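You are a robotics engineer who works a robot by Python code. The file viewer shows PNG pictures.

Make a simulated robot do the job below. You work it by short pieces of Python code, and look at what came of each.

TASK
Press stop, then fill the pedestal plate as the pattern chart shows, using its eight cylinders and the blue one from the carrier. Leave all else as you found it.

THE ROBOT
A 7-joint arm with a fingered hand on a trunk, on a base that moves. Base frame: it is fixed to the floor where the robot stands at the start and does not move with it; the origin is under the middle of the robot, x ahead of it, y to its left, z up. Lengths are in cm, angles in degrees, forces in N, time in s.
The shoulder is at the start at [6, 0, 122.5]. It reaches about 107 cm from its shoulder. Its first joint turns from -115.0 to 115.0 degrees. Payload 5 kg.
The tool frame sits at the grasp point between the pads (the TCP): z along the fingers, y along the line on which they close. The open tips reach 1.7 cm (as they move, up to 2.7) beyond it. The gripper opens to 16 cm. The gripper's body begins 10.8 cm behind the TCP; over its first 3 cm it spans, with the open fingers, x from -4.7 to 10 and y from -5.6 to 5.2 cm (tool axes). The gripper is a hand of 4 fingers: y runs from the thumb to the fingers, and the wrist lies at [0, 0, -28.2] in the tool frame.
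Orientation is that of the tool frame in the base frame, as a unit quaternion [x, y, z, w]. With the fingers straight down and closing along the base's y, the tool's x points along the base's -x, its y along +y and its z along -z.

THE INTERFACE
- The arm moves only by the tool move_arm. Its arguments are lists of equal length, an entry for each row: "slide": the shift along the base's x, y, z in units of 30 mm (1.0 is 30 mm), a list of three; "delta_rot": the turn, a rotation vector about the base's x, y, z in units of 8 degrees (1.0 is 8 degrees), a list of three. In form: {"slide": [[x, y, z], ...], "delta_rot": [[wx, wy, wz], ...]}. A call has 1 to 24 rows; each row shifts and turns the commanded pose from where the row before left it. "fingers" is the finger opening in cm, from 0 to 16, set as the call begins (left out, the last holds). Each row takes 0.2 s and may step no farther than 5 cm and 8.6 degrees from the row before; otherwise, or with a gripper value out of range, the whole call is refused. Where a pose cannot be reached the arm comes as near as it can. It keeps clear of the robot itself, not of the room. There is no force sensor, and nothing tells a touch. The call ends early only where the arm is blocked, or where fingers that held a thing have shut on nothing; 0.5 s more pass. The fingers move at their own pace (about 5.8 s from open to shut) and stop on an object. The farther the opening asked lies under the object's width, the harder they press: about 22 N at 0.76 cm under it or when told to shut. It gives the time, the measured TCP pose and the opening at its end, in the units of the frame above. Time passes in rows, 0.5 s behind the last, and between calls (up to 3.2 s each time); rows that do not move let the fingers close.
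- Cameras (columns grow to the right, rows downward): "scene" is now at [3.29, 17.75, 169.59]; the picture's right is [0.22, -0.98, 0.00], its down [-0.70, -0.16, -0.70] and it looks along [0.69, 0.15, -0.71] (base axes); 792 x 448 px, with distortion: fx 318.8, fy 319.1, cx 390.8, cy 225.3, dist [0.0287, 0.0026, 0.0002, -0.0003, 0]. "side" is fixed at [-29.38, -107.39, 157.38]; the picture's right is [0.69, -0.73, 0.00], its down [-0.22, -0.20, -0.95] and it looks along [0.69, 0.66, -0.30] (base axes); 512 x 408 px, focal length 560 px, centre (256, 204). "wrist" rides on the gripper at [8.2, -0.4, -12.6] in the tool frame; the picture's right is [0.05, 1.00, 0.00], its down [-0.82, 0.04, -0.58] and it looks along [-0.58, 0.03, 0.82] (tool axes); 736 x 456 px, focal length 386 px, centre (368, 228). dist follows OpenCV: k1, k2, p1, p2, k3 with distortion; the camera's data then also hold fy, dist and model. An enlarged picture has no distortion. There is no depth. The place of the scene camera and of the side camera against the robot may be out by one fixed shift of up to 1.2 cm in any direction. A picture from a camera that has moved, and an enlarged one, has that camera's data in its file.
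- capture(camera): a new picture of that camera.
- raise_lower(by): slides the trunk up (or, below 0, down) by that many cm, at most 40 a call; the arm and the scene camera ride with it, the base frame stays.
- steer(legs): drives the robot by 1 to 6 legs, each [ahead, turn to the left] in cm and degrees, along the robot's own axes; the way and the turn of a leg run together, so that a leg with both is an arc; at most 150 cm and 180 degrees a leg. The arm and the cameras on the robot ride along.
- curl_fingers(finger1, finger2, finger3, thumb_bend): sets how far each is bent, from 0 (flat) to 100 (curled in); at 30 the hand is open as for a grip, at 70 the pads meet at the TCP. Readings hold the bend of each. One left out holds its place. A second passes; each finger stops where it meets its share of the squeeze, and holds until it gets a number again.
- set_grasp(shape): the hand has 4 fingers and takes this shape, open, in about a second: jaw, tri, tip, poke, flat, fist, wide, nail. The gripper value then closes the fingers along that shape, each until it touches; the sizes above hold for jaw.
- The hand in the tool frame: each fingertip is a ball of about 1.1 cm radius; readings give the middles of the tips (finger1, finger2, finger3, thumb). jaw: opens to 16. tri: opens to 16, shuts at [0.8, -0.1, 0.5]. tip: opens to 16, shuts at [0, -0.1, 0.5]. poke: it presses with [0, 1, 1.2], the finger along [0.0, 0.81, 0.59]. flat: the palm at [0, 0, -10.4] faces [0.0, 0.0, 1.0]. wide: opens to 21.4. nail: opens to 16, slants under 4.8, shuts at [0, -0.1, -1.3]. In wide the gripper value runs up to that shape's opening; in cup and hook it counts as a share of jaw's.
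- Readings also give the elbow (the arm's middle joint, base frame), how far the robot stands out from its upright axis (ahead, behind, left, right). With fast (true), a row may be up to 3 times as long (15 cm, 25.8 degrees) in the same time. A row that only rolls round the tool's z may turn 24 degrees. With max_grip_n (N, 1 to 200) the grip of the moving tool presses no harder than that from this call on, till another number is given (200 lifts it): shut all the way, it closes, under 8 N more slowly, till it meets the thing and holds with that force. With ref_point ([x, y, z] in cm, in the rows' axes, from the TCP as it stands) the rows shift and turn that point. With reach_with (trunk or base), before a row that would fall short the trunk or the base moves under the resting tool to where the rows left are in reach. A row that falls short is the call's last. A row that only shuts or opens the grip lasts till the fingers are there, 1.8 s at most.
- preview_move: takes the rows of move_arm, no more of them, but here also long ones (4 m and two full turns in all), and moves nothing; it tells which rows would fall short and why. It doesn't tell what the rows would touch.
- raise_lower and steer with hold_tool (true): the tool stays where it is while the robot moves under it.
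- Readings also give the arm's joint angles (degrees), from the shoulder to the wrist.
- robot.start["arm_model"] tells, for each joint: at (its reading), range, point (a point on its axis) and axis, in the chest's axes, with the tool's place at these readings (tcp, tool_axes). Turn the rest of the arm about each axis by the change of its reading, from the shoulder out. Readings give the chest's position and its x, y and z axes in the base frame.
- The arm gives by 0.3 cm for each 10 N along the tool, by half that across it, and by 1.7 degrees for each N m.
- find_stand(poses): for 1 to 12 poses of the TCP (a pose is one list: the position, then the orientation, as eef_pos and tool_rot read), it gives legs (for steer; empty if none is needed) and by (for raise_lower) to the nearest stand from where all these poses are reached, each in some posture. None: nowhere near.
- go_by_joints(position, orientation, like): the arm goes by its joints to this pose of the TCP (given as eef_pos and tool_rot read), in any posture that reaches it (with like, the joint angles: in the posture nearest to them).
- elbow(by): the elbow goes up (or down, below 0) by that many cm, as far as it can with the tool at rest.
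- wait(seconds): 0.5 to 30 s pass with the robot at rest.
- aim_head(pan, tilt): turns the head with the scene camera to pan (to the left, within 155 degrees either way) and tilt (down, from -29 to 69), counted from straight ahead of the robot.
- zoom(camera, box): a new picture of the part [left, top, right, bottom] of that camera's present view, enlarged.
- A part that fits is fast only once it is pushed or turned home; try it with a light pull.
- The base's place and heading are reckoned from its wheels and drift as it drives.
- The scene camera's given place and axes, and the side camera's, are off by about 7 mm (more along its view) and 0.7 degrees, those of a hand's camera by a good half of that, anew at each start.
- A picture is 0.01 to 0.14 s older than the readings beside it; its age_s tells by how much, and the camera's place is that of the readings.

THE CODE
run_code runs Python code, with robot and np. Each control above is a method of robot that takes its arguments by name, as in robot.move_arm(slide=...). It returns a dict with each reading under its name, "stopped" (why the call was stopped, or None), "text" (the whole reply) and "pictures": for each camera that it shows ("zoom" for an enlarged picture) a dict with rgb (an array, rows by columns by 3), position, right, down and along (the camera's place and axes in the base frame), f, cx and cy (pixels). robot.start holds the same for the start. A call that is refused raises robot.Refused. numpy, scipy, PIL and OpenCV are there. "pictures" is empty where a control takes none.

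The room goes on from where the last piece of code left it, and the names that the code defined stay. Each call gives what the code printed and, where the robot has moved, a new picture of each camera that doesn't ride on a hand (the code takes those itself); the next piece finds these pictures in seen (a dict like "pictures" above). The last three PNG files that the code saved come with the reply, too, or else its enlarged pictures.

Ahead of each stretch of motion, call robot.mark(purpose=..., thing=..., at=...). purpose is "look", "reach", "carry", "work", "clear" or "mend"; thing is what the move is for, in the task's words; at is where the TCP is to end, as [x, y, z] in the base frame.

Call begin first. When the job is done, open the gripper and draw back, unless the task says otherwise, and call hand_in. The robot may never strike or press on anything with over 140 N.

Request:
begin()

```text
The code runs in /workdir/runs/start0.
time_s: 0.0
eef_pos: [44.18, 31.88, 132.5]
tool_rot: [0.0, 1.0, 0.0, 0.0]
gripper_width: 16.0
shape: jaw
bend: [30.0, 30.0, 30.0, 30.0]
fingertips: [[3.09, 9.01, 0.79], [0.09, 9.08, 0.78], [-2.96, 8.95, 0.69], [-0.03, -9.27, 0.34]]
joint angles: [-28.9, 9.6, 12.7, 85.4, -34.2, 102.9, -80.4]
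elbow: [14.56, 5.59, 160.36]
trunk travel left (down, up): [-83.4, 15.6]
robot x, y, heading: [0.0, 0.04, -0.2]
stands out: [49.9, 30.2, 42.1, 34.5]
chest position: [-0.04, -0.07, 122.52]
chest axes: [[1.0, 0.0, 0.0], [0.0, 1.0, -0.0002], [0.0, 0.0002, 1.0]]
head pan, tilt: [12.6, 45.4]
at 0 s; pictures: scene, side
```

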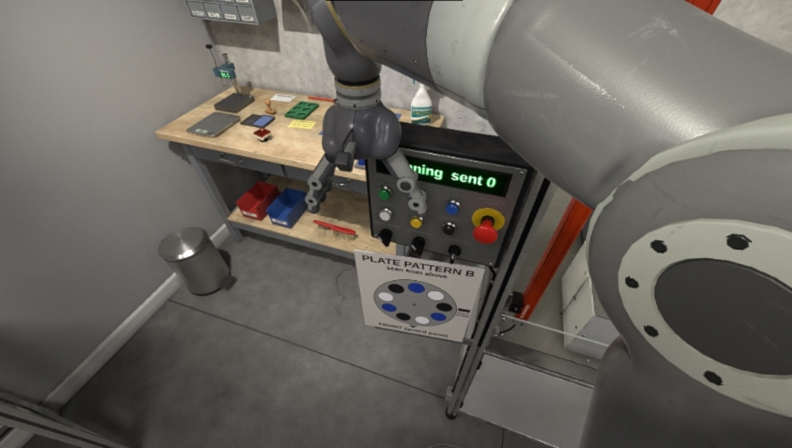

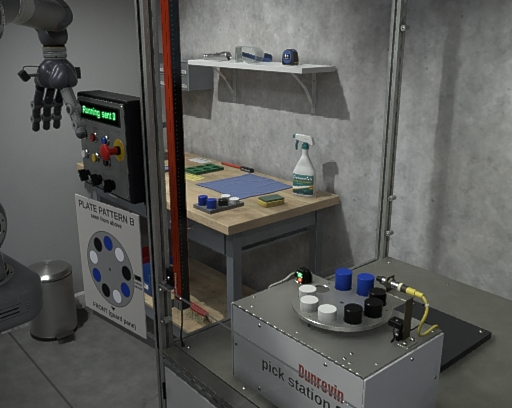

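```python
from PIL import Image
import os
def save(p,name):
    Image.fromarray(p['rgb']).save(name)
print(robot.start.keys())
print(robot.start['arm_model'])
r=robot.zoom(camera='scene',box=[350,140,530,270]); save(r['pictures']['zoom'],'a.png')
r=robot.zoom(camera='scene',box=[340,240,500,350]); save(r['pictures']['zoom'],'b.png')
r=robot.zoom(camera='side',box=[270,240,450,370]); save(r['pictures']['zoom'],'c.png')
print({k:v for k,v in r['pictures']['zoom'].items() if k!='rgb'})
```

```text
dict_keys(['stopped', 'text', 'time_s', 'eef_pos', 'tool_rot', 'gripper_width', 'shape', 'bend', 'fingertips', 'joint angles', 'elbow', 'trunk travel left (down, up)', 'robot x, y, heading', 'stands out', 'chest position', 'chest axes', 'head pan, tilt', 'pictures', 'arm_model'])
{'at': [-28.88, 9.57, 12.73, 85.41, -34.17, 102.86, -80.44], 'range': [[-112.0, 112.0], [-18.0, 155.0], [-147.0, 147.0], [2.0, 147.0], [-164.0, 164.0], [-164.0, 164.0], [-172.0, 172.0]], 'point': [[6.0, -0.02, -9.99], [6.0, -0.02, 0.01], [7.69, 0.91, 11.45], [14.54, 5.68, 37.52], [24.25, 14.11, 40.41], [44.17, 31.81, 38.21], [44.17, 31.81, 31.21]], 'axis': [[0.0, 0.0002, -1.0], [-0.483, 0.8756, 0.0001], [0.1456, 0.0802, 0.9861], [-0.6614, 0.7492, 0.0367], [0.7451, 0.6618, -0.0826], [-0.1431, 0.8545, -0.4993], [-0.0001, 0.001, -1.0]], 'slides': [False, False, False, False, False, False, False], 'tcp': [44.17, 31.83, 10.03], 'tool_axes': [[-1.0, 0.0008, 0.0001], [0.0008, 1.0, 0.001], [-0.0001, 0.001, -1.0]]}
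{'position': array([ -29.38, -107.39,  157.38]), 'right': array([ 0.687 , -0.7267,  0.    ]), 'down': array([-0.2166, -0.2048, -0.9545]), 'along': array([ 0.6936,  0.6557, -0.2981]), 'f': 1594.3, 'cx': -39.8, 'cy': -83.3, 'age_s': 0.098}
at 0 s; pictures: a.png, b.png, c.png
```

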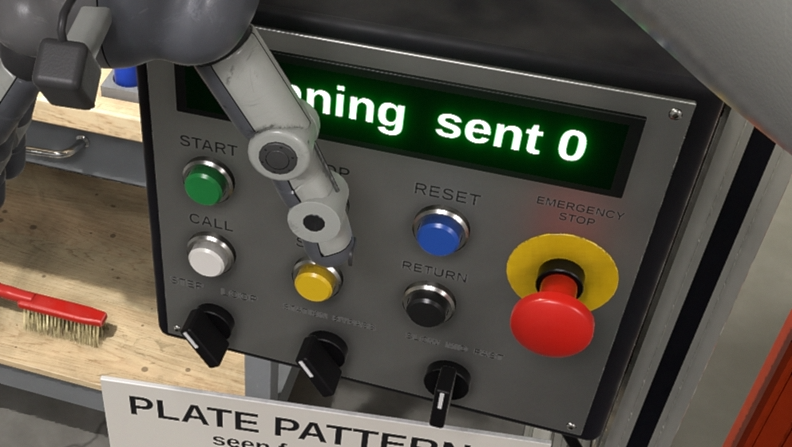

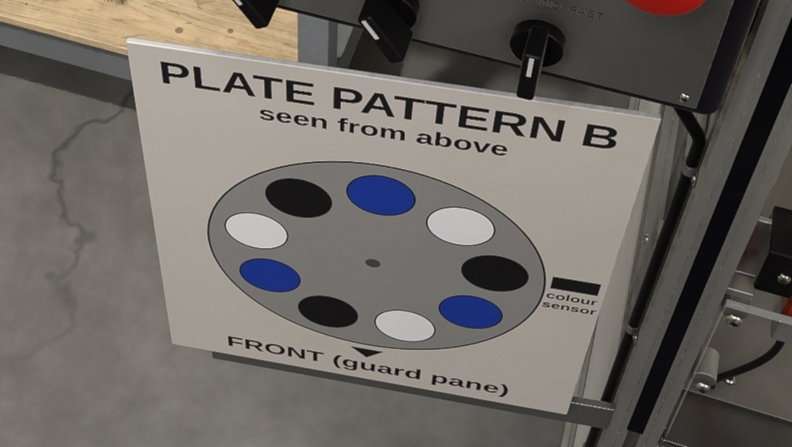

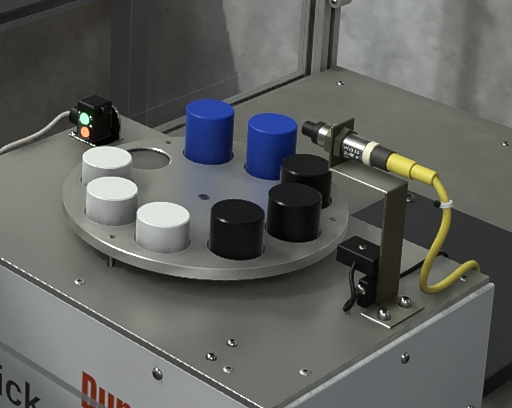

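```python
r=robot.zoom(camera='side',box=[50,85,170,210]); save(r['pictures']['zoom'],'a.png')
r=robot.zoom(camera='side',box=[180,170,290,230]); save(r['pictures']['zoom'],'b.png')
r=robot.capture(camera='wrist'); save(r['pictures']['wrist'],'c.png')
print({k:v for k,v in r['pictures']['wrist'].items() if k!='rgb'})
```

```text
{'position': array([ 36.01,  31.44, 144.93]), 'right': array([-0.0514,  0.9987,  0.0015]), 'down': array([0.8164, 0.0411, 0.5761]), 'along': array([ 0.5752,  0.0309, -0.8173]), 'f': 386.3, 'cx': 368.0, 'cy': 228.0, 'age_s': 0.046}
at 0 s; pictures: a.png, b.png, c.png
```

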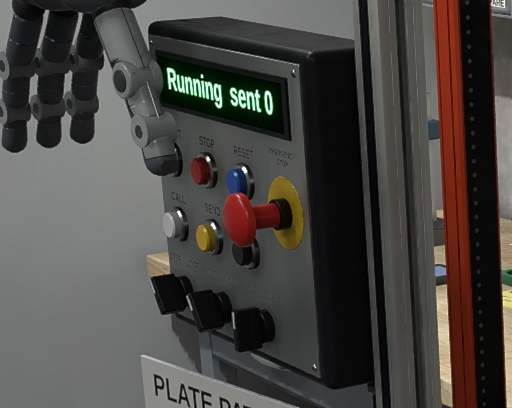

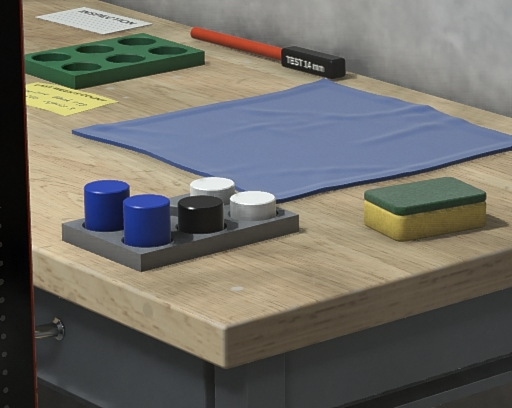

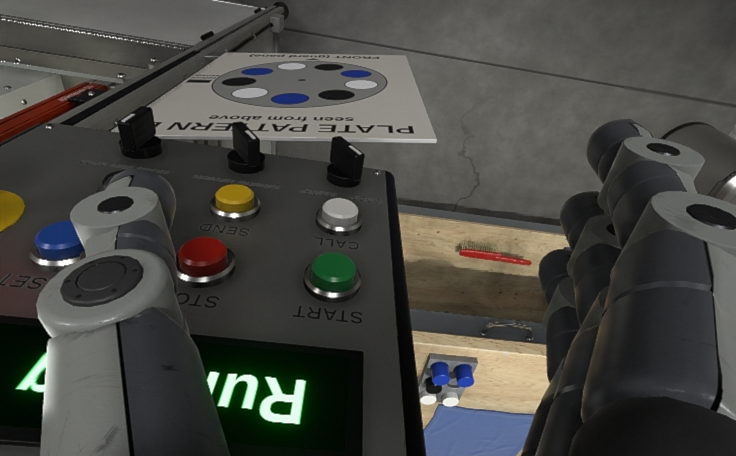

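```python
r=robot.zoom(camera='side',box=[150,200,512,408]); save(r['pictures']['zoom'],'a.png')
r=robot.zoom(camera='scene',box=[430,220,650,448]); save(r['pictures']['zoom'],'b.png')
r=robot.zoom(camera='side',box=[60,180,200,350]); save(r['pictures']['zoom'],'c.png')
```

```text
at 0 s; pictures: a.png, b.png, c.png
```

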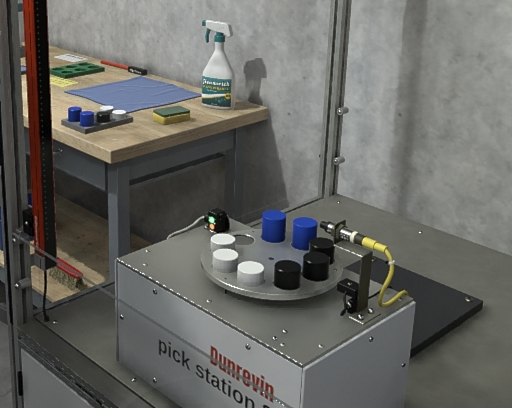

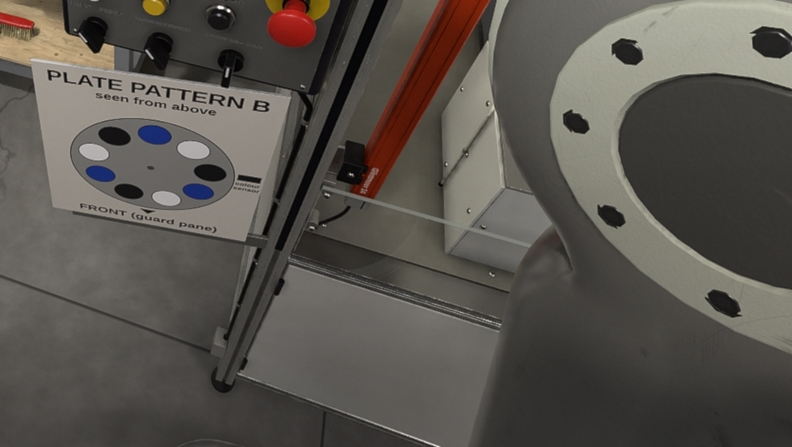

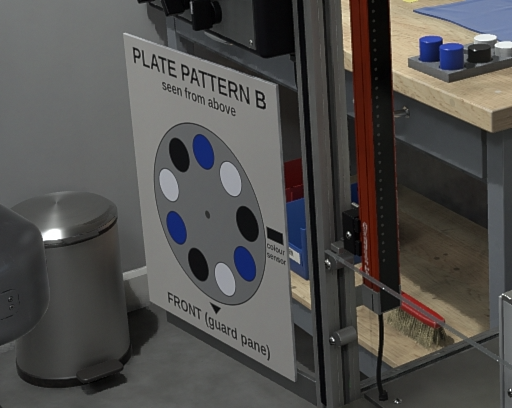

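```python
import cv2
from scipy.spatial.transform import Rotation as R
np.set_printoptions(precision=2,suppress=True,linewidth=150)
def ray(p,u,v):
    fx=p['f']; fy=p.get('fy',fx)
    if p.get('dist') is not None:
        K=np.array([[fx,0,p['cx']],[0,fy,p['cy']],[0,0,1]])
        x,y=cv2.undistortPoints(np.array([[[u,v]]],float),K,np.array(p['dist'],float))[0,0]
    else:
        x=(u-p['cx'])/fx; y=(v-p['cy'])/fy
    d=np.array(p['right'])*x+np.array(p['down'])*y+np.array(p['along'])
    return np.array(p['position'],float),d/np.linalg.norm(d)
def tri(*rays):
    A=np.zeros((3,3));b=np.zeros(3)
    for o,d in rays:
        M=np.eye(3)-np.outer(d,d);A+=M;b+=M@o
    x=np.linalg.solve(A,b)
    return x,[round(float(np.linalg.norm(np.cross(x-o,d))),2) for o,d in rays]
def onz(p,u,v,z):
    o,d=ray(p,u,v); return o+d*(z-o[2])/d[2]
def proj(p,X):
    X=np.atleast_2d(X)-np.array(p['position'])
    c=np.stack([X@np.array(p['right']),X@np.array(p['down']),X@np.array(p['along'])],1)
    x=c[:,0]/c[:,2];y=c[:,1]/c[:,2]
    if p.get('dist') is not None:
        k1,k2,p1,p2,k3=p['dist'];r2=x*x+y*y;g=1+k1*r2+k2*r2**2+k3*r2**3
        x,y=x*g+2*p1*x*y+p2*(r2+2*x*x),y*g+p1*(r2+2*y*y)+2*p2*x*y
    return np.stack([p['cx']+p['f']*x,p['cy']+p.get('fy',p['f'])*y],1)
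def Z(cam,box,name=None):
    p=robot.zoom(camera=cam,box=box)['pictures']['zoom']
    if name: save(p,name)
    return p
zw=Z('wrist',[0,150,400,350],'a.png')
zs=Z('side',[75,110,135,170],'b.png')
zc=Z('scene',[365,175,475,245],'c.png')
for p in (zw,zs,zc): print(p['rgb'].shape,{k:v for k,v in p.items() if k!='rgb'})
```

```text
(456, 736, 3) {'position': array([ 36.01,  31.44, 144.93]), 'right': array([-0.05,  1.  ,  0.  ]), 'down': array([0.82, 0.04, 0.58]), 'along': array([ 0.58,  0.03, -0.82]), 'f': 710.7, 'cx': 677.1, 'cy': 187.5, 'age_s': 0.046}
(408, 512, 3) {'position': array([ -29.38, -107.39,  157.38]), 'right': array([ 0.69, -0.73,  0.  ]), 'down': array([-0.22, -0.2 , -0.95]), 'along': array([ 0.69,  0.66, -0.3 ]), 'f': 3811.3, 'cx': 1282.8, 'cy': 639.2, 'age_s': 0.098}
(447, 792, 3) {'position': array([  3.29,  17.75, 169.59]), 'right': array([ 0.22, -0.98,  0.  ]), 'down': array([-0.7 , -0.16, -0.7 ]), 'along': array([ 0.69,  0.15, -0.71]), 'f': 2039.1, 'cx': 209.6, 'cy': 320.9, 'age_s': 0.033}
at 0 s; pictures: a.png, b.png, c.png
```

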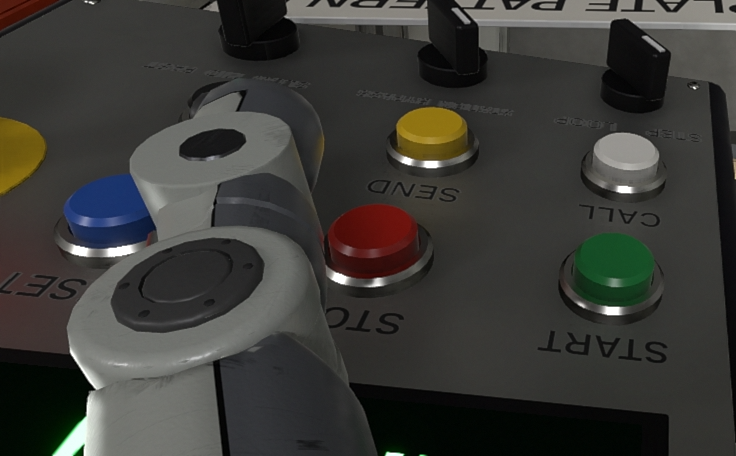

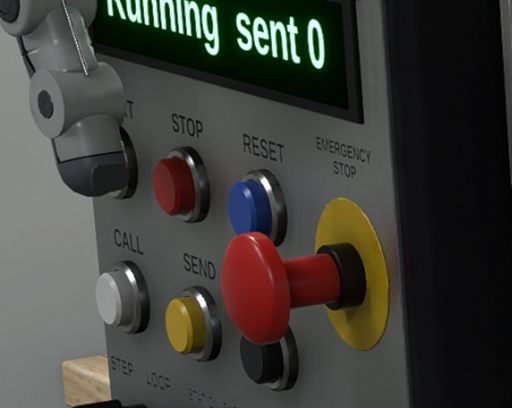

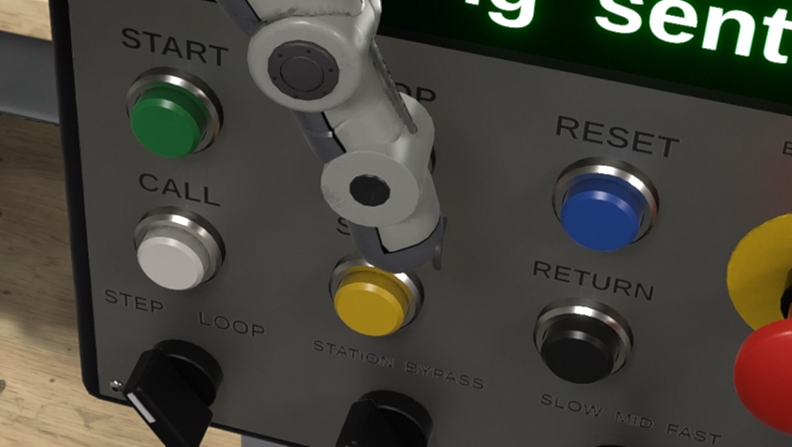

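```python
pts={'start':[(zw,614,256),(zc,166,128)],
'call':[(zw,626,151),(zs,107,297),(zc,170,263)],
'send':[(zw,432,126),(zs,178,324),(zc,369,309)],
'stop':[(zw,372,230),(zs,165,186)],
'reset':[(zw,112,201),(zs,241,208),(zc,601,221)],
'return':[(zs,251,360),(zc,578,356)]}
for k,v in pts.items():
    print(k,tri(*[ray(*a) for a in v]))
    if len(v)==3:
        print('   w-c',tri(ray(*v[0]),ray(*v[2])),' w-s',tri(ray(*v[0]),ray(*v[1])),' s-c',tri(ray(*v[1]),ray(*v[2])))
s=robot.start
Rt=R.from_quat(s['tool_rot'])
tips=np.array(s['eef_pos'])+Rt.apply(s['fingertips'])
print(tips)
for p in (zw,zs,zc): print(proj(p,tips))
```

```text
start (array([ 51.21,  30.06, 127.76]), [0.31, 0.31])
call (array([ 48.02,  29.9 , 125.11]), [0.72, 0.76, 0.88])
   w-c (array([ 50.62,  30.  , 122.42]), [0.41, 0.41])  w-s (array([ 48.09,  30.6 , 124.98]), [0.51, 0.51])  s-c (array([ 47.18,  29.02, 125.46]), [0.55, 0.55])
send (array([ 47.49,  23.57, 124.97]), [0.78, 0.8, 0.98])
   w-c (array([ 49.78,  23.04, 122.58]), [0.32, 0.32])  w-s (array([ 47.51,  24.38, 124.93]), [0.49, 0.49])  s-c (array([ 46.53,  22.67, 125.45]), [0.56, 0.56])
stop (array([ 47.4 ,  24.39, 130.43]), [0.45, 0.45])
reset (array([ 46.84,  17.15, 130.45]), [0.78, 0.83, 0.98])
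   w-c (array([ 48.72,  16.18, 128.91]), [0.15, 0.15])  w-s (array([ 46.82,  18.16, 130.46]), [0.42, 0.42])  s-c (array([ 45.84,  16.36, 130.95]), [0.56, 0.56])
return (array([ 45.88,  16.33, 125.28]), [0.72, 0.72])
[[ 41.09  40.89 131.71]
 [ 44.09  40.96 131.72]
 [ 47.14  40.83 131.81]
 [ 44.21  22.61 132.16]]
[[1141.32   31.34]
 [1086.79  159.39]
 [1035.65  265.61]
 [ 234.88  138.54]]
[[-188.16  115.45]
 [-118.97  106.11]
 [ -48.32   95.5 ]
 [ 118.89  149.11]]
[[-309.32  202.18]
 [-270.63  133.  ]
 [-228.02   66.29]
 [ 362.83  213.11]]
at 0 s; pictures: none, as the robot has not moved
```

```python
cur=dict(robot.start)
def upd(r):
    global cur
    cur=r
    return r
def show(r=None):
    r=r or cur
    for k in ['stopped','time_s','eef_pos','tool_rot','gripper_width','shape','bend','fingertips','joint angles','elbow','robot x, y, heading','chest position']:
        if k in r: print(k,':',r[k])
def pose(r=None):
    r=r or cur
    return np.array(r['eef_pos'],float),R.from_quat(r['tool_rot'])
def rows(p0,R0,way,step=4.0,astep=7.5):
    S=[];D=[]
    for w in way:
        p1=np.array(w[0],float);R1=w[1] if w[1] is not None else R0
        st=w[2] if len(w)>2 else step
        rv=np.degrees((R1*R0.inv()).as_rotvec())
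        n=int(max(1,np.ceil(np.linalg.norm(p1-p0)/st-1e-6),np.ceil(np.linalg.norm(rv)/astep-1e-6)))
        for i in range(n):
            S.append(((p1-p0)/n/3).tolist());D.append((rv/n/8).tolist())
        p0=p1;R0=R1
    return S,D
Rdown=R.from_quat([0,1,0,0])
for pitch in (45,55,65,75):
    Rp=R.from_euler('y',-pitch,degrees=True)*Rdown
    S,D=rows(*pose(),[([37,26,132],Rp),([48,24,130],Rp)])
    print(pitch,len(S),robot.preview_move(slide=S,delta_rot=D)['text'])
sc=robot.start['pictures']['scene'];sd=robot.start['pictures']['side']
for z in (85,90,95,100,105): print(z,onz(sd,341,308,z),onz(sd,233,303,z),proj(sc,onz(sd,233,303,z)))
zw2=Z('wrist',[40,120,240,260],'a.png')
zs2=Z('side',[10,70,110,150],'b.png')
zc2=Z('scene',[295,140,445,225],'c.png')
for p in (zw2,zs2,zc2): print(proj(p,tips))
```

```text
45 9 every row is in reach
fingertips at the last pose, as now bent (base frame): [[46.4, 33.0, 127.4], [48.5, 33.0, 129.6], [50.6, 33.0, 131.7], [48.3, 14.8, 129.7]]
55 11 every row is in reach
fingertips at the last pose, as now bent (base frame): [[46.8, 33.0, 127.2], [48.6, 33.0, 129.6], [50.3, 33.0, 132.1], [48.3, 14.8, 129.8]]
65 12 every row is in reach
fingertips at the last pose, as now bent (base frame): [[47.3, 33.0, 127.0], [48.6, 33.0, 129.7], [49.9, 33.0, 132.4], [48.3, 14.8, 129.8]]
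75 13 every row is in reach
fingertips at the last pose, as now bent (base frame): [[47.9, 32.9, 126.9], [48.7, 32.9, 129.8], [49.4, 32.9, 132.7], [48.4, 14.7, 129.9]]
85 [ 86.01 -30.09  85.  ] [67.89 -6.68 85.  ] [[511.29 283.42]]
90 [ 78.04 -35.43  90.  ] [ 61.17 -13.64  90.  ] [[542.51 297.35]]
95 [ 70.07 -40.77  95.  ] [ 54.45 -20.6   95.  ] [[581.15 314.59]]
100 [ 62.1  -46.11 100.  ] [ 47.73 -27.55 100.  ] [[630.43 336.59]]
105 [ 54.13 -51.45 105.  ] [ 41.01 -34.51 105.  ] [[695.85 365.82]]
[[1932.37   75.36]
 [1835.84  302.04]
 [1745.32  490.07]
 [ 327.78  265.12]]
[[152.37 290.58]
 [204.26 283.58]
 [257.25 275.62]
 [382.66 315.83]]
[[ 76.98 350.73]
 [108.9  293.65]
 [144.07 238.59]
 [631.65 359.75]]
at 0 s; pictures: scene, side, a.png, b.png, c.png
```

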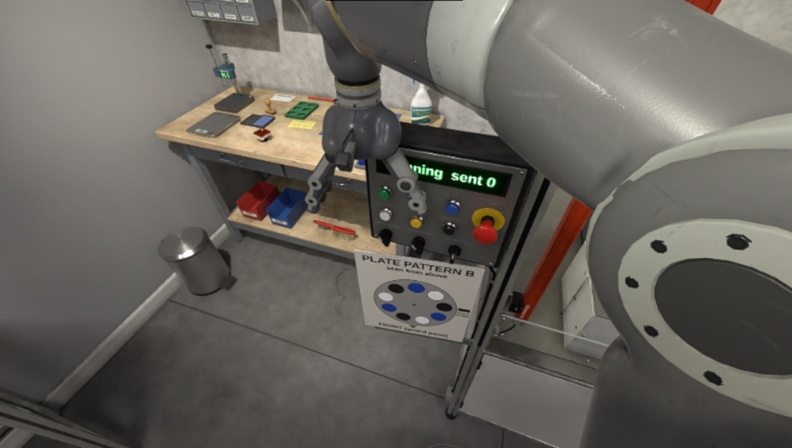

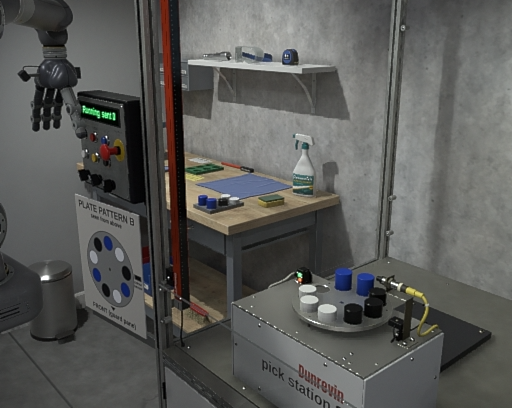

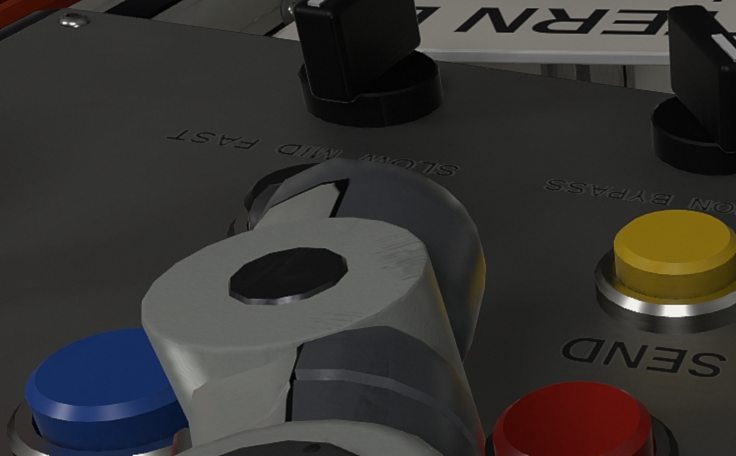

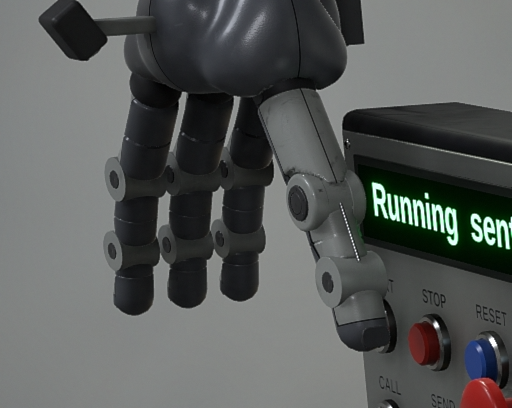

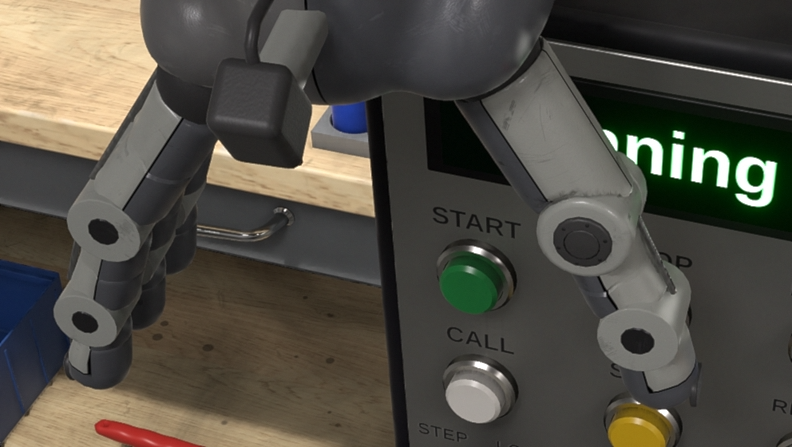

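```python
from scipy.optimize import least_squares
def meta(p,cam):
    q={k:v for k,v in p.items() if k!='rgb'};q['cam']=cam;return q
CAL={'wrist':np.zeros(6),'side':np.zeros(6),'scene':np.zeros(6)}
def corr(p,cam=None,c=None):
    cam=cam or p['cam']
    c=CAL[cam] if c is None else c
    M=np.stack([p['right'],p['down'],p['along']],1).astype(float)
    M2=M@R.from_rotvec(np.radians(c[3:6])).as_matrix()
    q=dict(p);q['position']=np.array(p['position'])+M@c[:3]
    q['right'],q['down'],q['along']=M2.T
    return q
OBS=[] # (meta,name,u,v,sigma_px)
KNOWN={}
camof={id(zw):'wrist',id(zs):'side',id(zc):'scene'}
for k,v in pts.items():
    for p,u,w in v: OBS.append((meta(p,camof[id(p)]),k,u,w,2.5))
t0=np.array(s['eef_pos'])+Rt.apply([[3,9.05,.7],[0,9.05,.7],[-3,9.05,.7],[0,-9.3,.4]])
for i in range(4): KNOWN['t0_%d'%i]=t0[i]
for i,(u,v) in enumerate([(133,295),(187,288),(240,282),(360,327)]): OBS.append((meta(zs2,'side'),'t0_%d'%i,u,v,3))
for i,(u,v) in enumerate([(100,358),(135,300),(170,246),(660,372)]): OBS.append((meta(zc2,'scene'),'t0_%d'%i,u,v,4))
OBS.append((meta(zw2,'wrist'),'t0_3',363,267,12))
PRI={'wrist':np.array([.3,.3,.4,.35,.35,.35]),'side':np.array([.9,.9,1.1,.6,.6,.6]),'scene':np.array([.9,.9,1.1,.6,.6,.6])}
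def bundle(OBS,verbose=True):
    names=sorted({o[1] for o in OBS if o[1] not in KNOWN})
    X0=[tri(*[ray(corr(o[0]),o[2],o[3]) for o in OBS if o[1]==n])[0] for n in names]
    cams=list(CAL)
    x0=np.concatenate([CAL[c] for c in cams]+X0)
    def f(x):
        C={c:x[6*i:6*i+6] for i,c in enumerate(cams)}
        P=dict(KNOWN);P.update({n:x[18+3*i:21+3*i] for i,n in enumerate(names)})
        res=[(proj(corr(m,c=C[m['cam']]),P[n])[0]-[u,v])/sg for m,n,u,v,sg in OBS]
        return np.concatenate(res+[C[c]/PRI[c] for c in cams])
    sol=least_squares(f,x0,loss='soft_l1')
    x=sol.x
    for i,c in enumerate(cams): CAL[c]=x[6*i:6*i+6].copy()
    cov=np.linalg.inv(sol.jac.T@sol.jac);sdv=np.sqrt(np.diag(cov))
    P={n:x[18+3*i:21+3*i] for i,n in enumerate(names)}
    if verbose:
        for i,c in enumerate(cams): print(c,CAL[c],sdv[6*i:6*i+6])
        for i,n in enumerate(names): print(n,P[n],sdv[18+3*i:21+3*i])
        rr=sol.fun[:2*len(OBS)].reshape(-1,2)
        print('rms',np.sqrt((rr**2).mean()),[(o[0]['cam'],o[1],r_.round(1).tolist()) for o,r_ in zip(OBS,rr) if np.abs(r_).max()>2.5])
    return P
P=bundle(OBS)
```

```text
wrist [-0.19  0.   -0.38 -0.02 -0.13  0.06] [0.18 0.13 0.25 0.32 0.36 0.31]
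side [ 0.96 -0.35  0.01  0.14  0.08 -0.38] [0.91 0.78 1.04 0.33 0.34 0.44]
scene [-0.49 -0.31  0.63  0.03 -0.51  0.17] [0.66 0.46 0.41 0.45 0.63 0.3 ]
call [ 48.6   30.18 125.07] [0.14 0.13 0.14]
reset [ 47.24  17.34 130.6 ] [0.13 0.14 0.13]
return [ 47.3   17.32 124.92] [0.2  0.16 0.2 ]
send [ 47.97  23.78 125.04] [0.13 0.12 0.14]
start [ 48.37  30.16 130.73] [0.38 0.12 0.37]
stop [ 47.91  23.77 130.55] [0.13 0.12 0.13]
rms 0.40781189726816647 []
at 0 s; pictures: none, as the robot has not moved
```

```python
cmd=[np.array(s['eef_pos'],float),Rdown]
def go(way,step=4.0,astep=7.5,extra=0,pre=0,**kw):
    S,D=rows(cmd[0],cmd[1],way,step,astep)
    S=[[0,0,0]]*pre+S+[[0,0,0]]*extra;D=[[0,0,0]]*pre+D+[[0,0,0]]*extra
    assert len(S)<=24,len(S)
    r=upd(robot.move_arm(slide=S,delta_rot=D,**kw))
    for w in way:
        cmd[0]=np.array(w[0],float)
        if w[1] is not None: cmd[1]=w[1]
    p,Rr=pose(r)
    print('rows',len(S),'stopped',r['stopped'],'err',p-cmd[0],np.degrees((Rr*cmd[1].inv()).as_rotvec()),'w',r['gripper_width'])
    return r
Rp=R.from_euler('y',-60,degrees=True)*Rdown
robot.mark(purpose='reach',thing='stop button',at=[39.5,24,131.5])
r=go([([39.5,24,131.5],Rp)])
print(r['text']); print(r['pictures'].keys())
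r=upd(robot.set_grasp(shape='poke'));show()
w=robot.capture(camera='wrist')['pictures']['wrist'];save(w,'a.png')
zs3=Z('side',[0,50,150,180],'b.png')
```

```text
rows 8 stopped None err [-0.14  0.11  0.  ] [0.26 0.1  0.02] w 16.0
time_s: 5.8
eef_pos: [39.36, 24.11, 131.5]
tool_rot: [0.001, 0.866, 0.002, 0.499]
gripper_width: 16.0
shape: jaw
bend: [30.0, 30.0, 30.0, 30.0]
fingertips: [[2.99, 8.93, 0.61], [-0.07, 9.07, 0.55], [-2.96, 9.03, 0.64], [-0.03, -9.27, 0.34]]
joint angles: [42.8, 40.3, 133.2, 139.5, -125.4, 117.7, -15.9]
elbow: [24.77, -13.72, 153.68]
joints allow a turn about the tool's z of: [210.0, -160.0]
trunk travel left (down, up): [-83.4, 15.6]
robot x, y, heading: [0.0, 0.04, -0.2]
stands out: [43.1, 30.2, 34.5, 34.5]
chest position: [0.01, -0.07, 122.52]
chest axes: [[1.0, 0.0, -0.0004], [0.0, 1.0, -0.0002], [0.0004, 0.0002, 1.0]]
head pan, tilt: [12.6, 45.4]
dict_keys([])
stopped : None
time_s : 7.4
eef_pos : [39.43, 24.07, 131.5]
tool_rot : [0.0, 0.866, 0.002, 0.499]
gripper_width : 0.0
shape : poke
bend : [80.0, 78.0, 80.0, 93.0]
fingertips : [[2.99, 1.17, -3.51], [0.05, 1.71, -3.61], [-2.98, 1.18, -3.52], [0.06, 0.26, 0.25]]
joint angles : [42.8, 40.3, 133.2, 139.4, -125.4, 117.7, -16.0]
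elbow : [24.77, -13.72, 153.68]
robot x, y, heading : [0.0, 0.04, -0.2]
chest position : [-0.04, -0.08, 122.52]
at 7 s; pictures: scene, side, a.png, b.png
```

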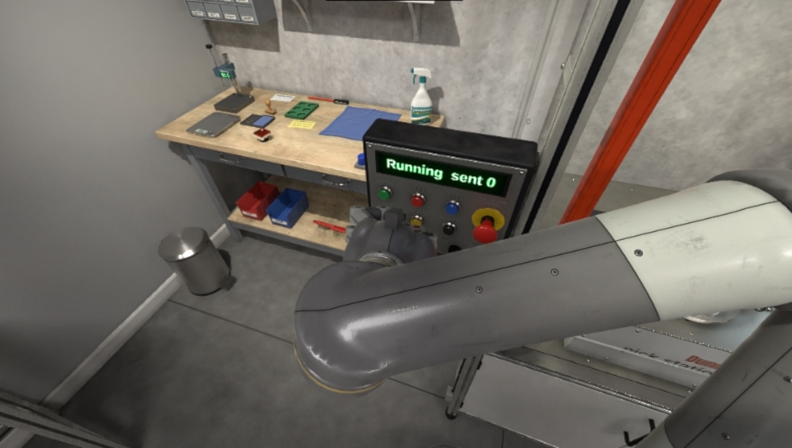

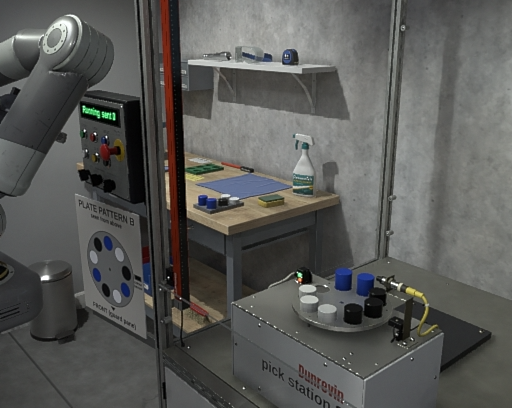

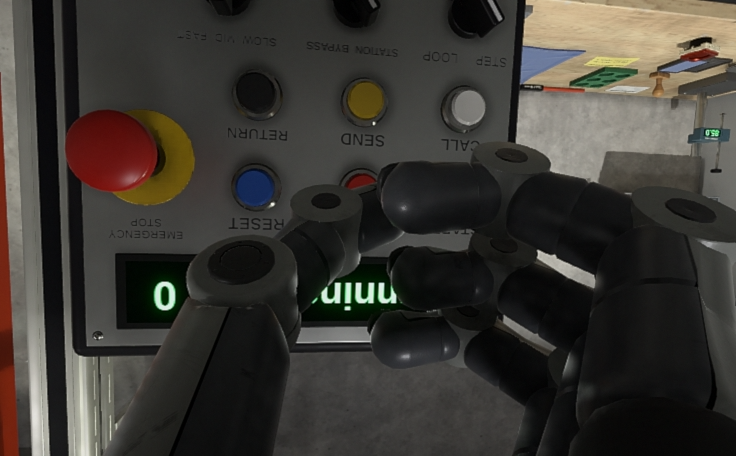

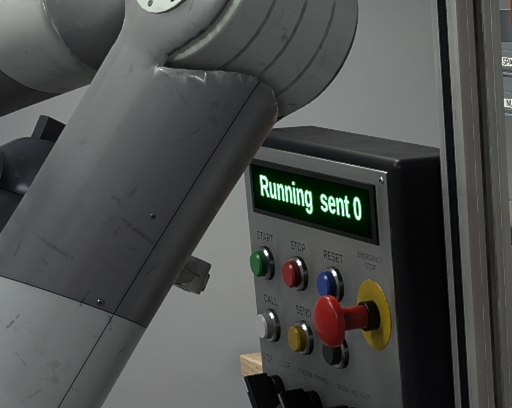

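```python
for n,u,v in [('return',256,92),('send',365,100),('call',468,107),('reset',255,187)]: OBS.append((meta(w,'wrist'),n,u,v,1.5))
P=bundle(OBS)
p,Rr=pose()
o,d=ray(corr(w,'wrist'),511,154);o=Rr.inv().apply(o-p);d=Rr.inv().apply(d)
print('knuckle',o+d*(4.3-o[0])/d[0])
print(proj(corr(w,'wrist'),P['stop']), proj(corr(zs3,'side'),p+Rr.apply([0,.26,.25])))
zs4=Z('side',[50,120,90,152],'a.png');print(proj(corr(zs4,'side'),p+Rr.apply([[0,.26,.25],[0,1,1.2]])))
_=Z('scene',[480,290,760,448],'b.png')
```

```text
wrist [-0.13  0.04 -0.59  0.   -0.08  0.11] [0.16 0.13 0.14 0.31 0.32 0.28]
side [ 0.88 -0.47  0.11  0.14  0.11 -0.45] [0.83 0.78 0.99 0.34 0.32 0.44]
scene [-0.4  -0.25  0.6   0.11 -0.58  0.09] [0.65 0.45 0.36 0.45 0.62 0.28]
call [ 48.62  30.2  125.09] [0.11 0.12 0.11]
reset [ 47.23  17.33 130.64] [0.1  0.12 0.09]
return [ 47.27  17.33 125.06] [0.14 0.13 0.12]
send [ 47.96  23.76 125.09] [0.11 0.12 0.1 ]
start [ 48.54  30.2  130.61] [0.32 0.12 0.32]
stop [ 47.92  23.78 130.59] [0.11 0.12 0.11]
rms 0.4504631741730954 []
knuckle [ 4.3   3.41 -3.38]
[[363.   191.11]] [[191.75 276.42]]
[[142.74 230.55]
 [164.55 243.86]]
at 7 s; pictures: a.png, b.png
```

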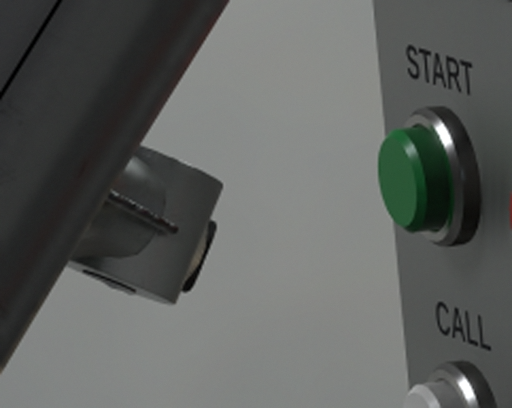

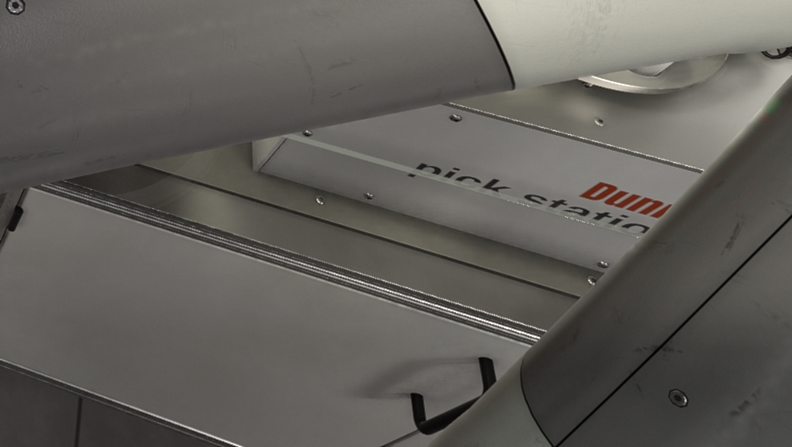

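```python
robot.mark(purpose='work',thing='stop button',at=[47.0,23.55,130.85])
r=go([([45.0,23.7,130.85],None,3.0),([47.0,23.55,130.85],None,0.7)]);show()
_=Z('side',[60,90,150,170],'a.png')
_=Z('scene',[350,140,530,270],'b.png')
```

```text
rows 5 stopped None err [-0.52  0.03  0.04] [0.14 0.16 0.21] w 0.0
stopped : None
time_s : 8.9
eef_pos : [46.48, 23.58, 130.89]
tool_rot : [-0.001, 0.867, 0.002, 0.499]
gripper_width : 0.0
shape : poke
bend : [80.0, 80.0, 80.0, 35.0]
fingertips : [[3.04, 1.45, -3.87], [-0.06, 1.49, -3.99], [-2.98, 1.44, -3.87], [-0.03, 0.26, 0.32]]
joint angles : [44.3, 43.8, 124.0, 136.4, -130.4, 109.7, -18.0]
elbow : [26.29, -15.24, 151.71]
robot x, y, heading : [-0.02, 0.04, -0.2]
chest position : [-0.1, -0.03, 122.54]
at 9 s; pictures: scene, side, a.png, b.png
```

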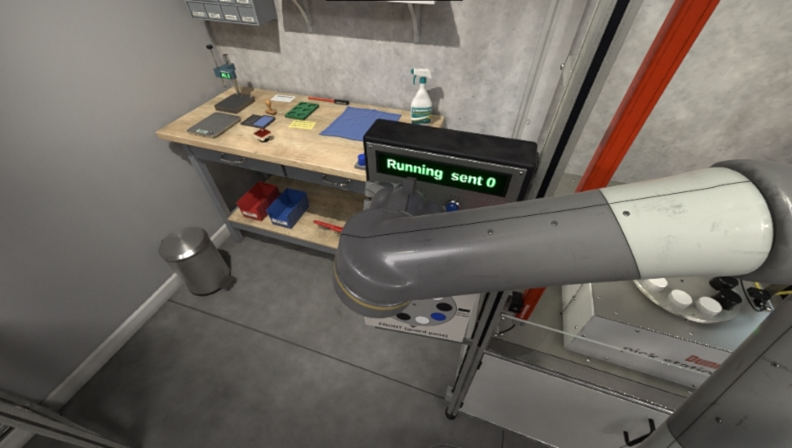

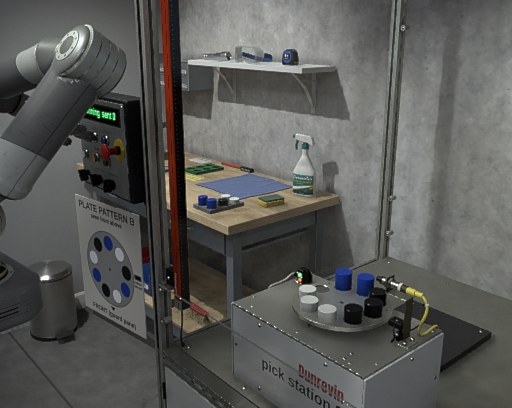

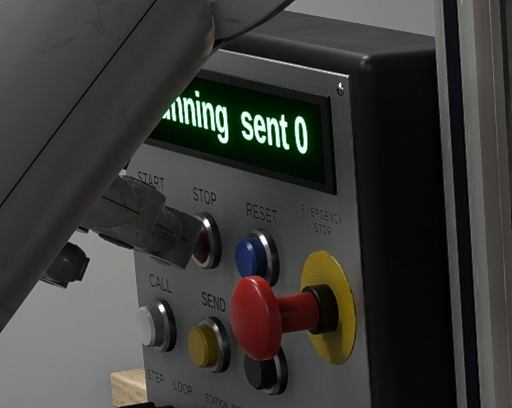

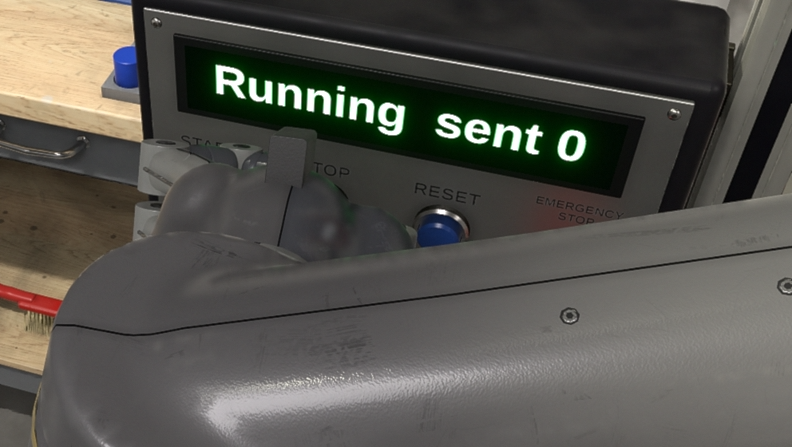

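```python
a=Z('side',[75,110,135,170],'a.png')
b=Z('wrist',[220,130,520,340],'b.png')
c=robot.capture(camera='wrist');save(c['pictures']['wrist'],'c.png');print(c['text'])
```

```text
taken
at 9 s; pictures: a.png, b.png, c.png
```

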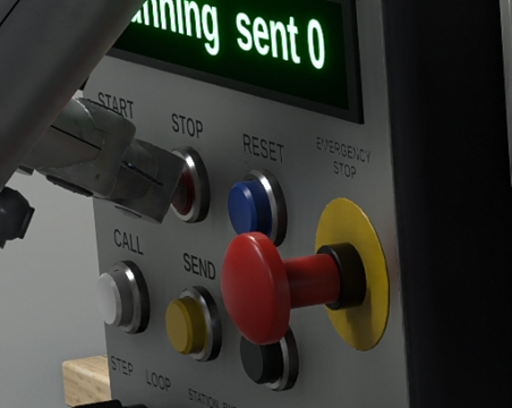

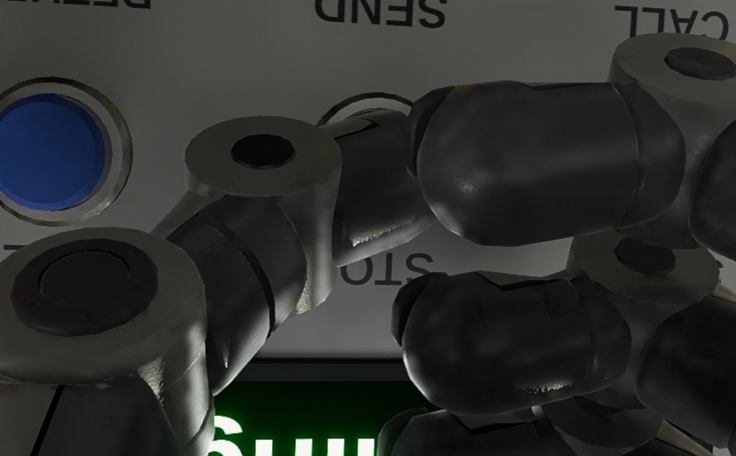

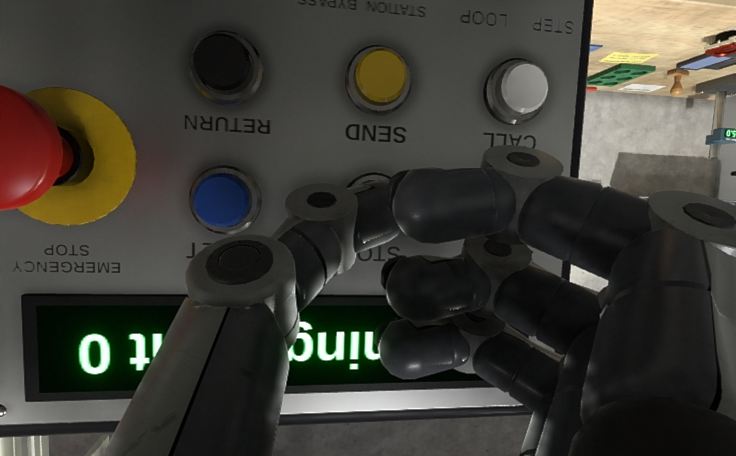

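```python
A=Image.fromarray(zs['rgb']).crop((130,130,230,240)).resize((600,660),Image.BICUBIC)
B=Image.fromarray(a['rgb']).crop((130,130,230,240)).resize((600,660),Image.BICUBIC)
im=np.concatenate([np.array(A),np.array(B)],1)
Image.fromarray((255*(im/255.)**0.6).astype(np.uint8)).save('a.png')
```

```text
at 9 s; pictures: a.png
```

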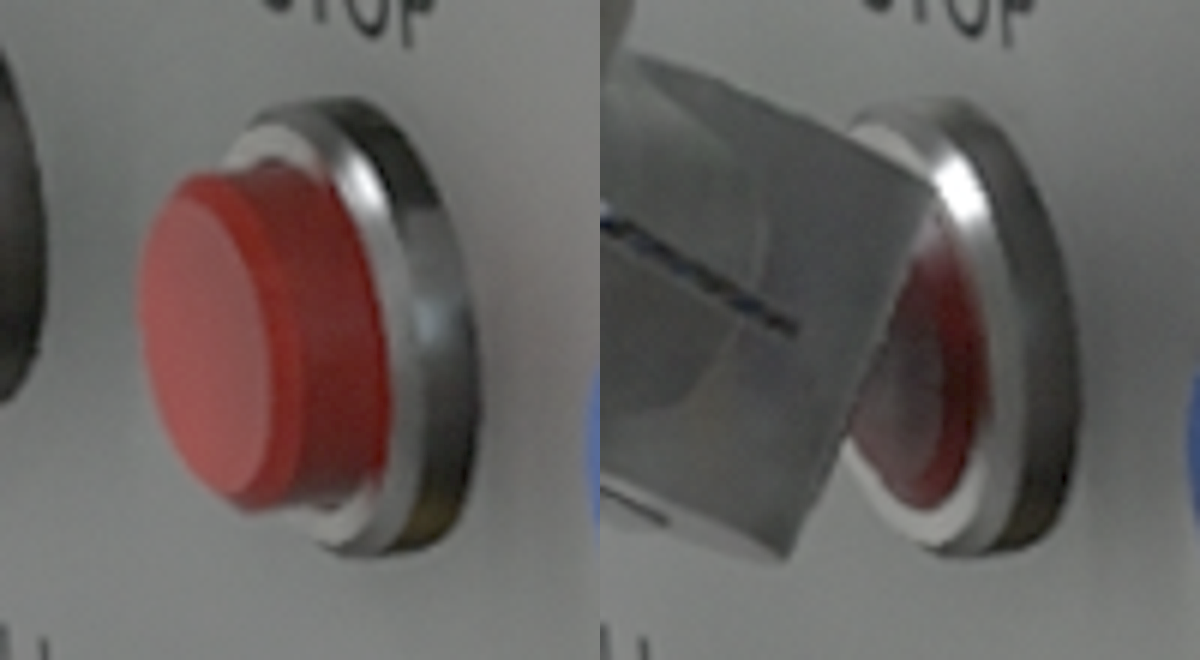

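```python
robot.mark(purpose='clear',thing='stop button',at=[39,23.5,131.5])
r=go([([39,23.5,131.5],None,3.0)]);show()
_=Z('scene',[350,140,530,270],'b.png')
```

```text
rows 3 stopped None err [0.11 0.11 0.02] [ 0.24 -0.1   0.27] w 0.0
stopped : None
time_s : 10.0
eef_pos : [39.11, 23.61, 131.52]
tool_rot : [-0.001, 0.866, 0.003, 0.501]
gripper_width : 0.0
shape : poke
bend : [80.0, 80.0, 80.0, 35.0]
fingertips : [[3.04, 1.45, -3.87], [-0.06, 1.49, -3.99], [-2.98, 1.44, -3.87], [0.0, 0.03, 0.37]]
joint angles : [43.8, 40.8, 134.8, 140.3, -125.1, 118.3, -16.3]
elbow : [24.89, -14.03, 153.65]
robot x, y, heading : [0.0, 0.04, -0.2]
chest position : [0.07, -0.1, 122.51]
at 10 s; pictures: scene, side, b.png
```

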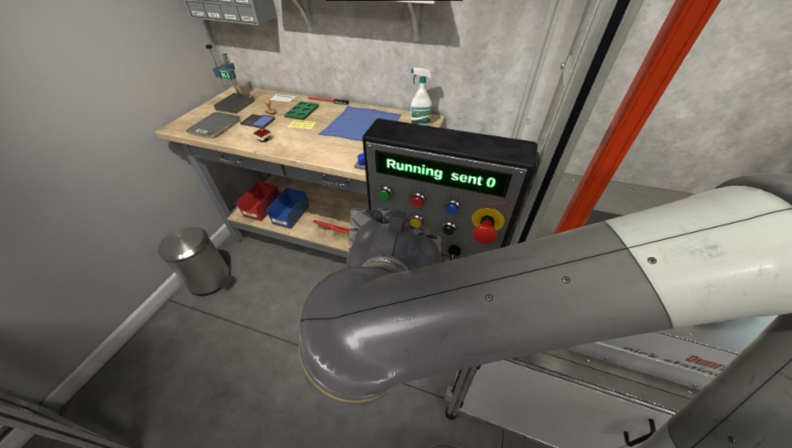

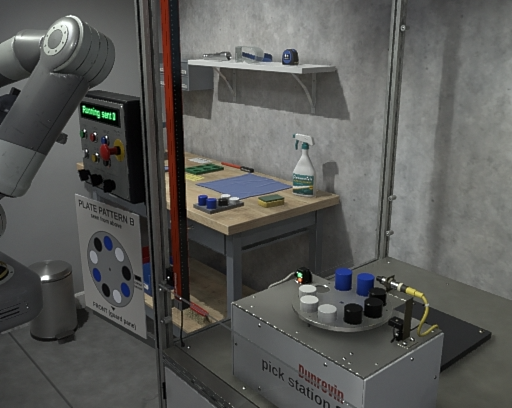

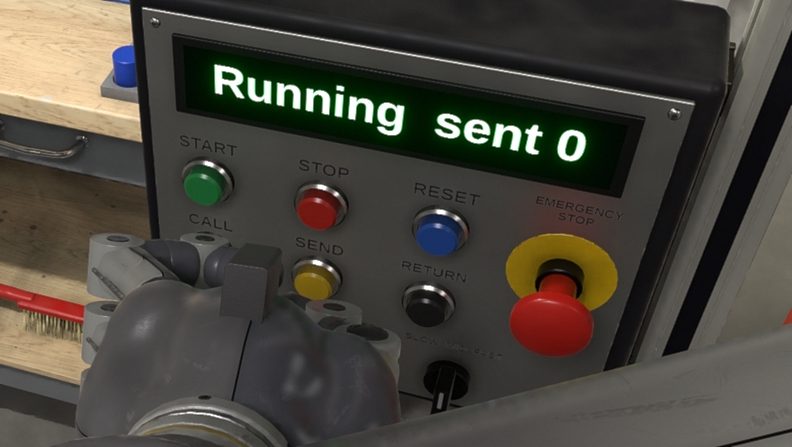

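```python
r=upd(robot.wait(seconds=2))
_=Z('scene',[350,140,530,270],'b.png')
```

```text
at 12 s; pictures: scene, side, b.png
```

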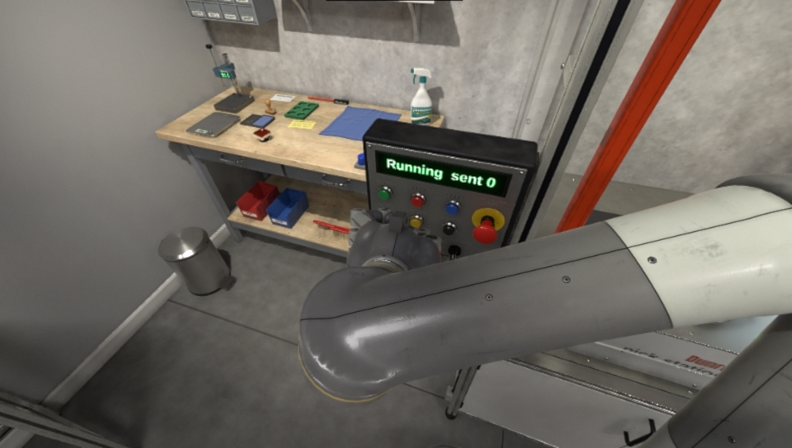

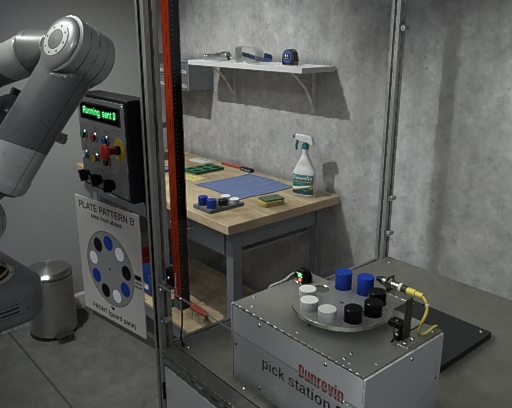

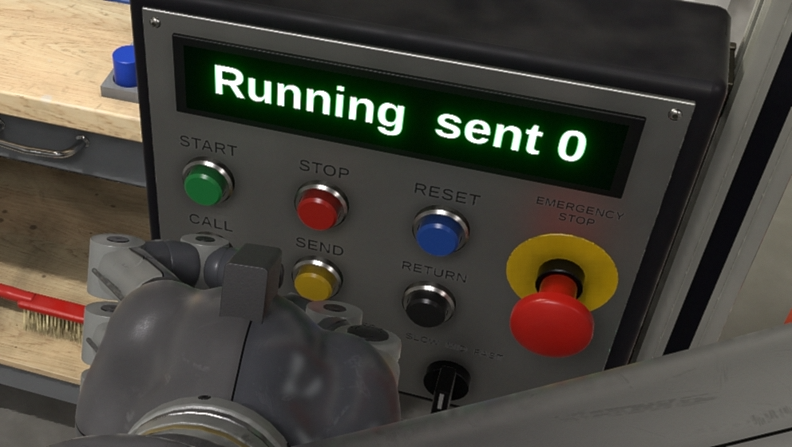

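```python
robot.mark(purpose='look',thing='cell and carrier',at=[39,23.5,131.5])
r=robot.aim_head(pan=-30,tilt=12);print(r['text'])
```

```text
time_s: 13.5
eef_pos: [38.91, 23.55, 131.59]
tool_rot: [0.0, 0.866, 0.003, 0.5]
gripper_width: 0.0
shape: poke
bend: [80.0, 80.0, 80.0, 35.0]
fingertips: [[3.04, 1.45, -3.87], [-0.06, 1.49, -3.99], [-2.98, 1.44, -3.87], [0.0, 0.03, 0.37]]
joint angles: [43.8, 40.8, 134.9, 140.3, -125.0, 118.4, -16.4]
elbow: [24.89, -14.03, 153.65]
trunk travel left (down, up): [-83.4, 15.6]
robot x, y, heading: [0.0, 0.04, -0.2]
stands out: [41.5, 30.2, 34.5, 34.5]
chest position: [0.05, -0.1, 122.51]
chest axes: [[1.0, 0.0, 0.0], [0.0, 1.0, -0.0001], [0.0, 0.0001, 1.0]]
head pan, tilt: [-29.9, 12.0]
at 14 s; pictures: scene, side
```

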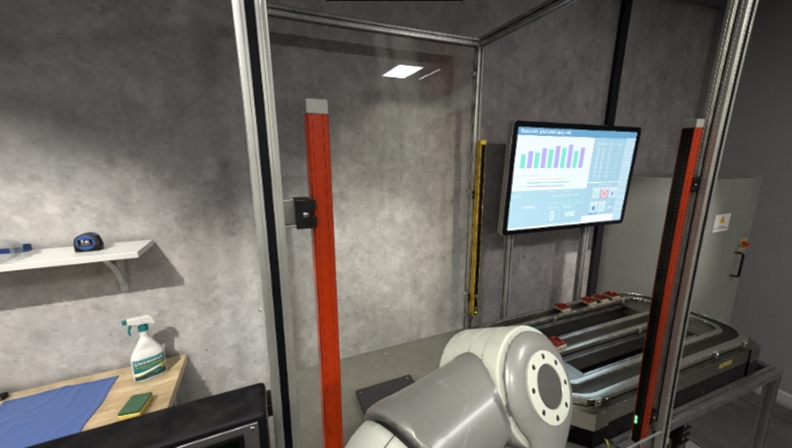

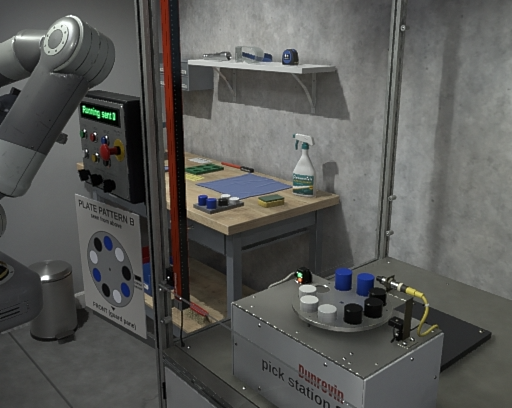

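```python
sc2=seen['scene']
m1=Z('scene',[480,110,660,245],'a.png')
m2=Z('scene',[520,270,780,440],'b.png')
m3=Z('scene',[535,280,645,360],'c.png')
```

```text
at 14 s; pictures: a.png, b.png, c.png
```

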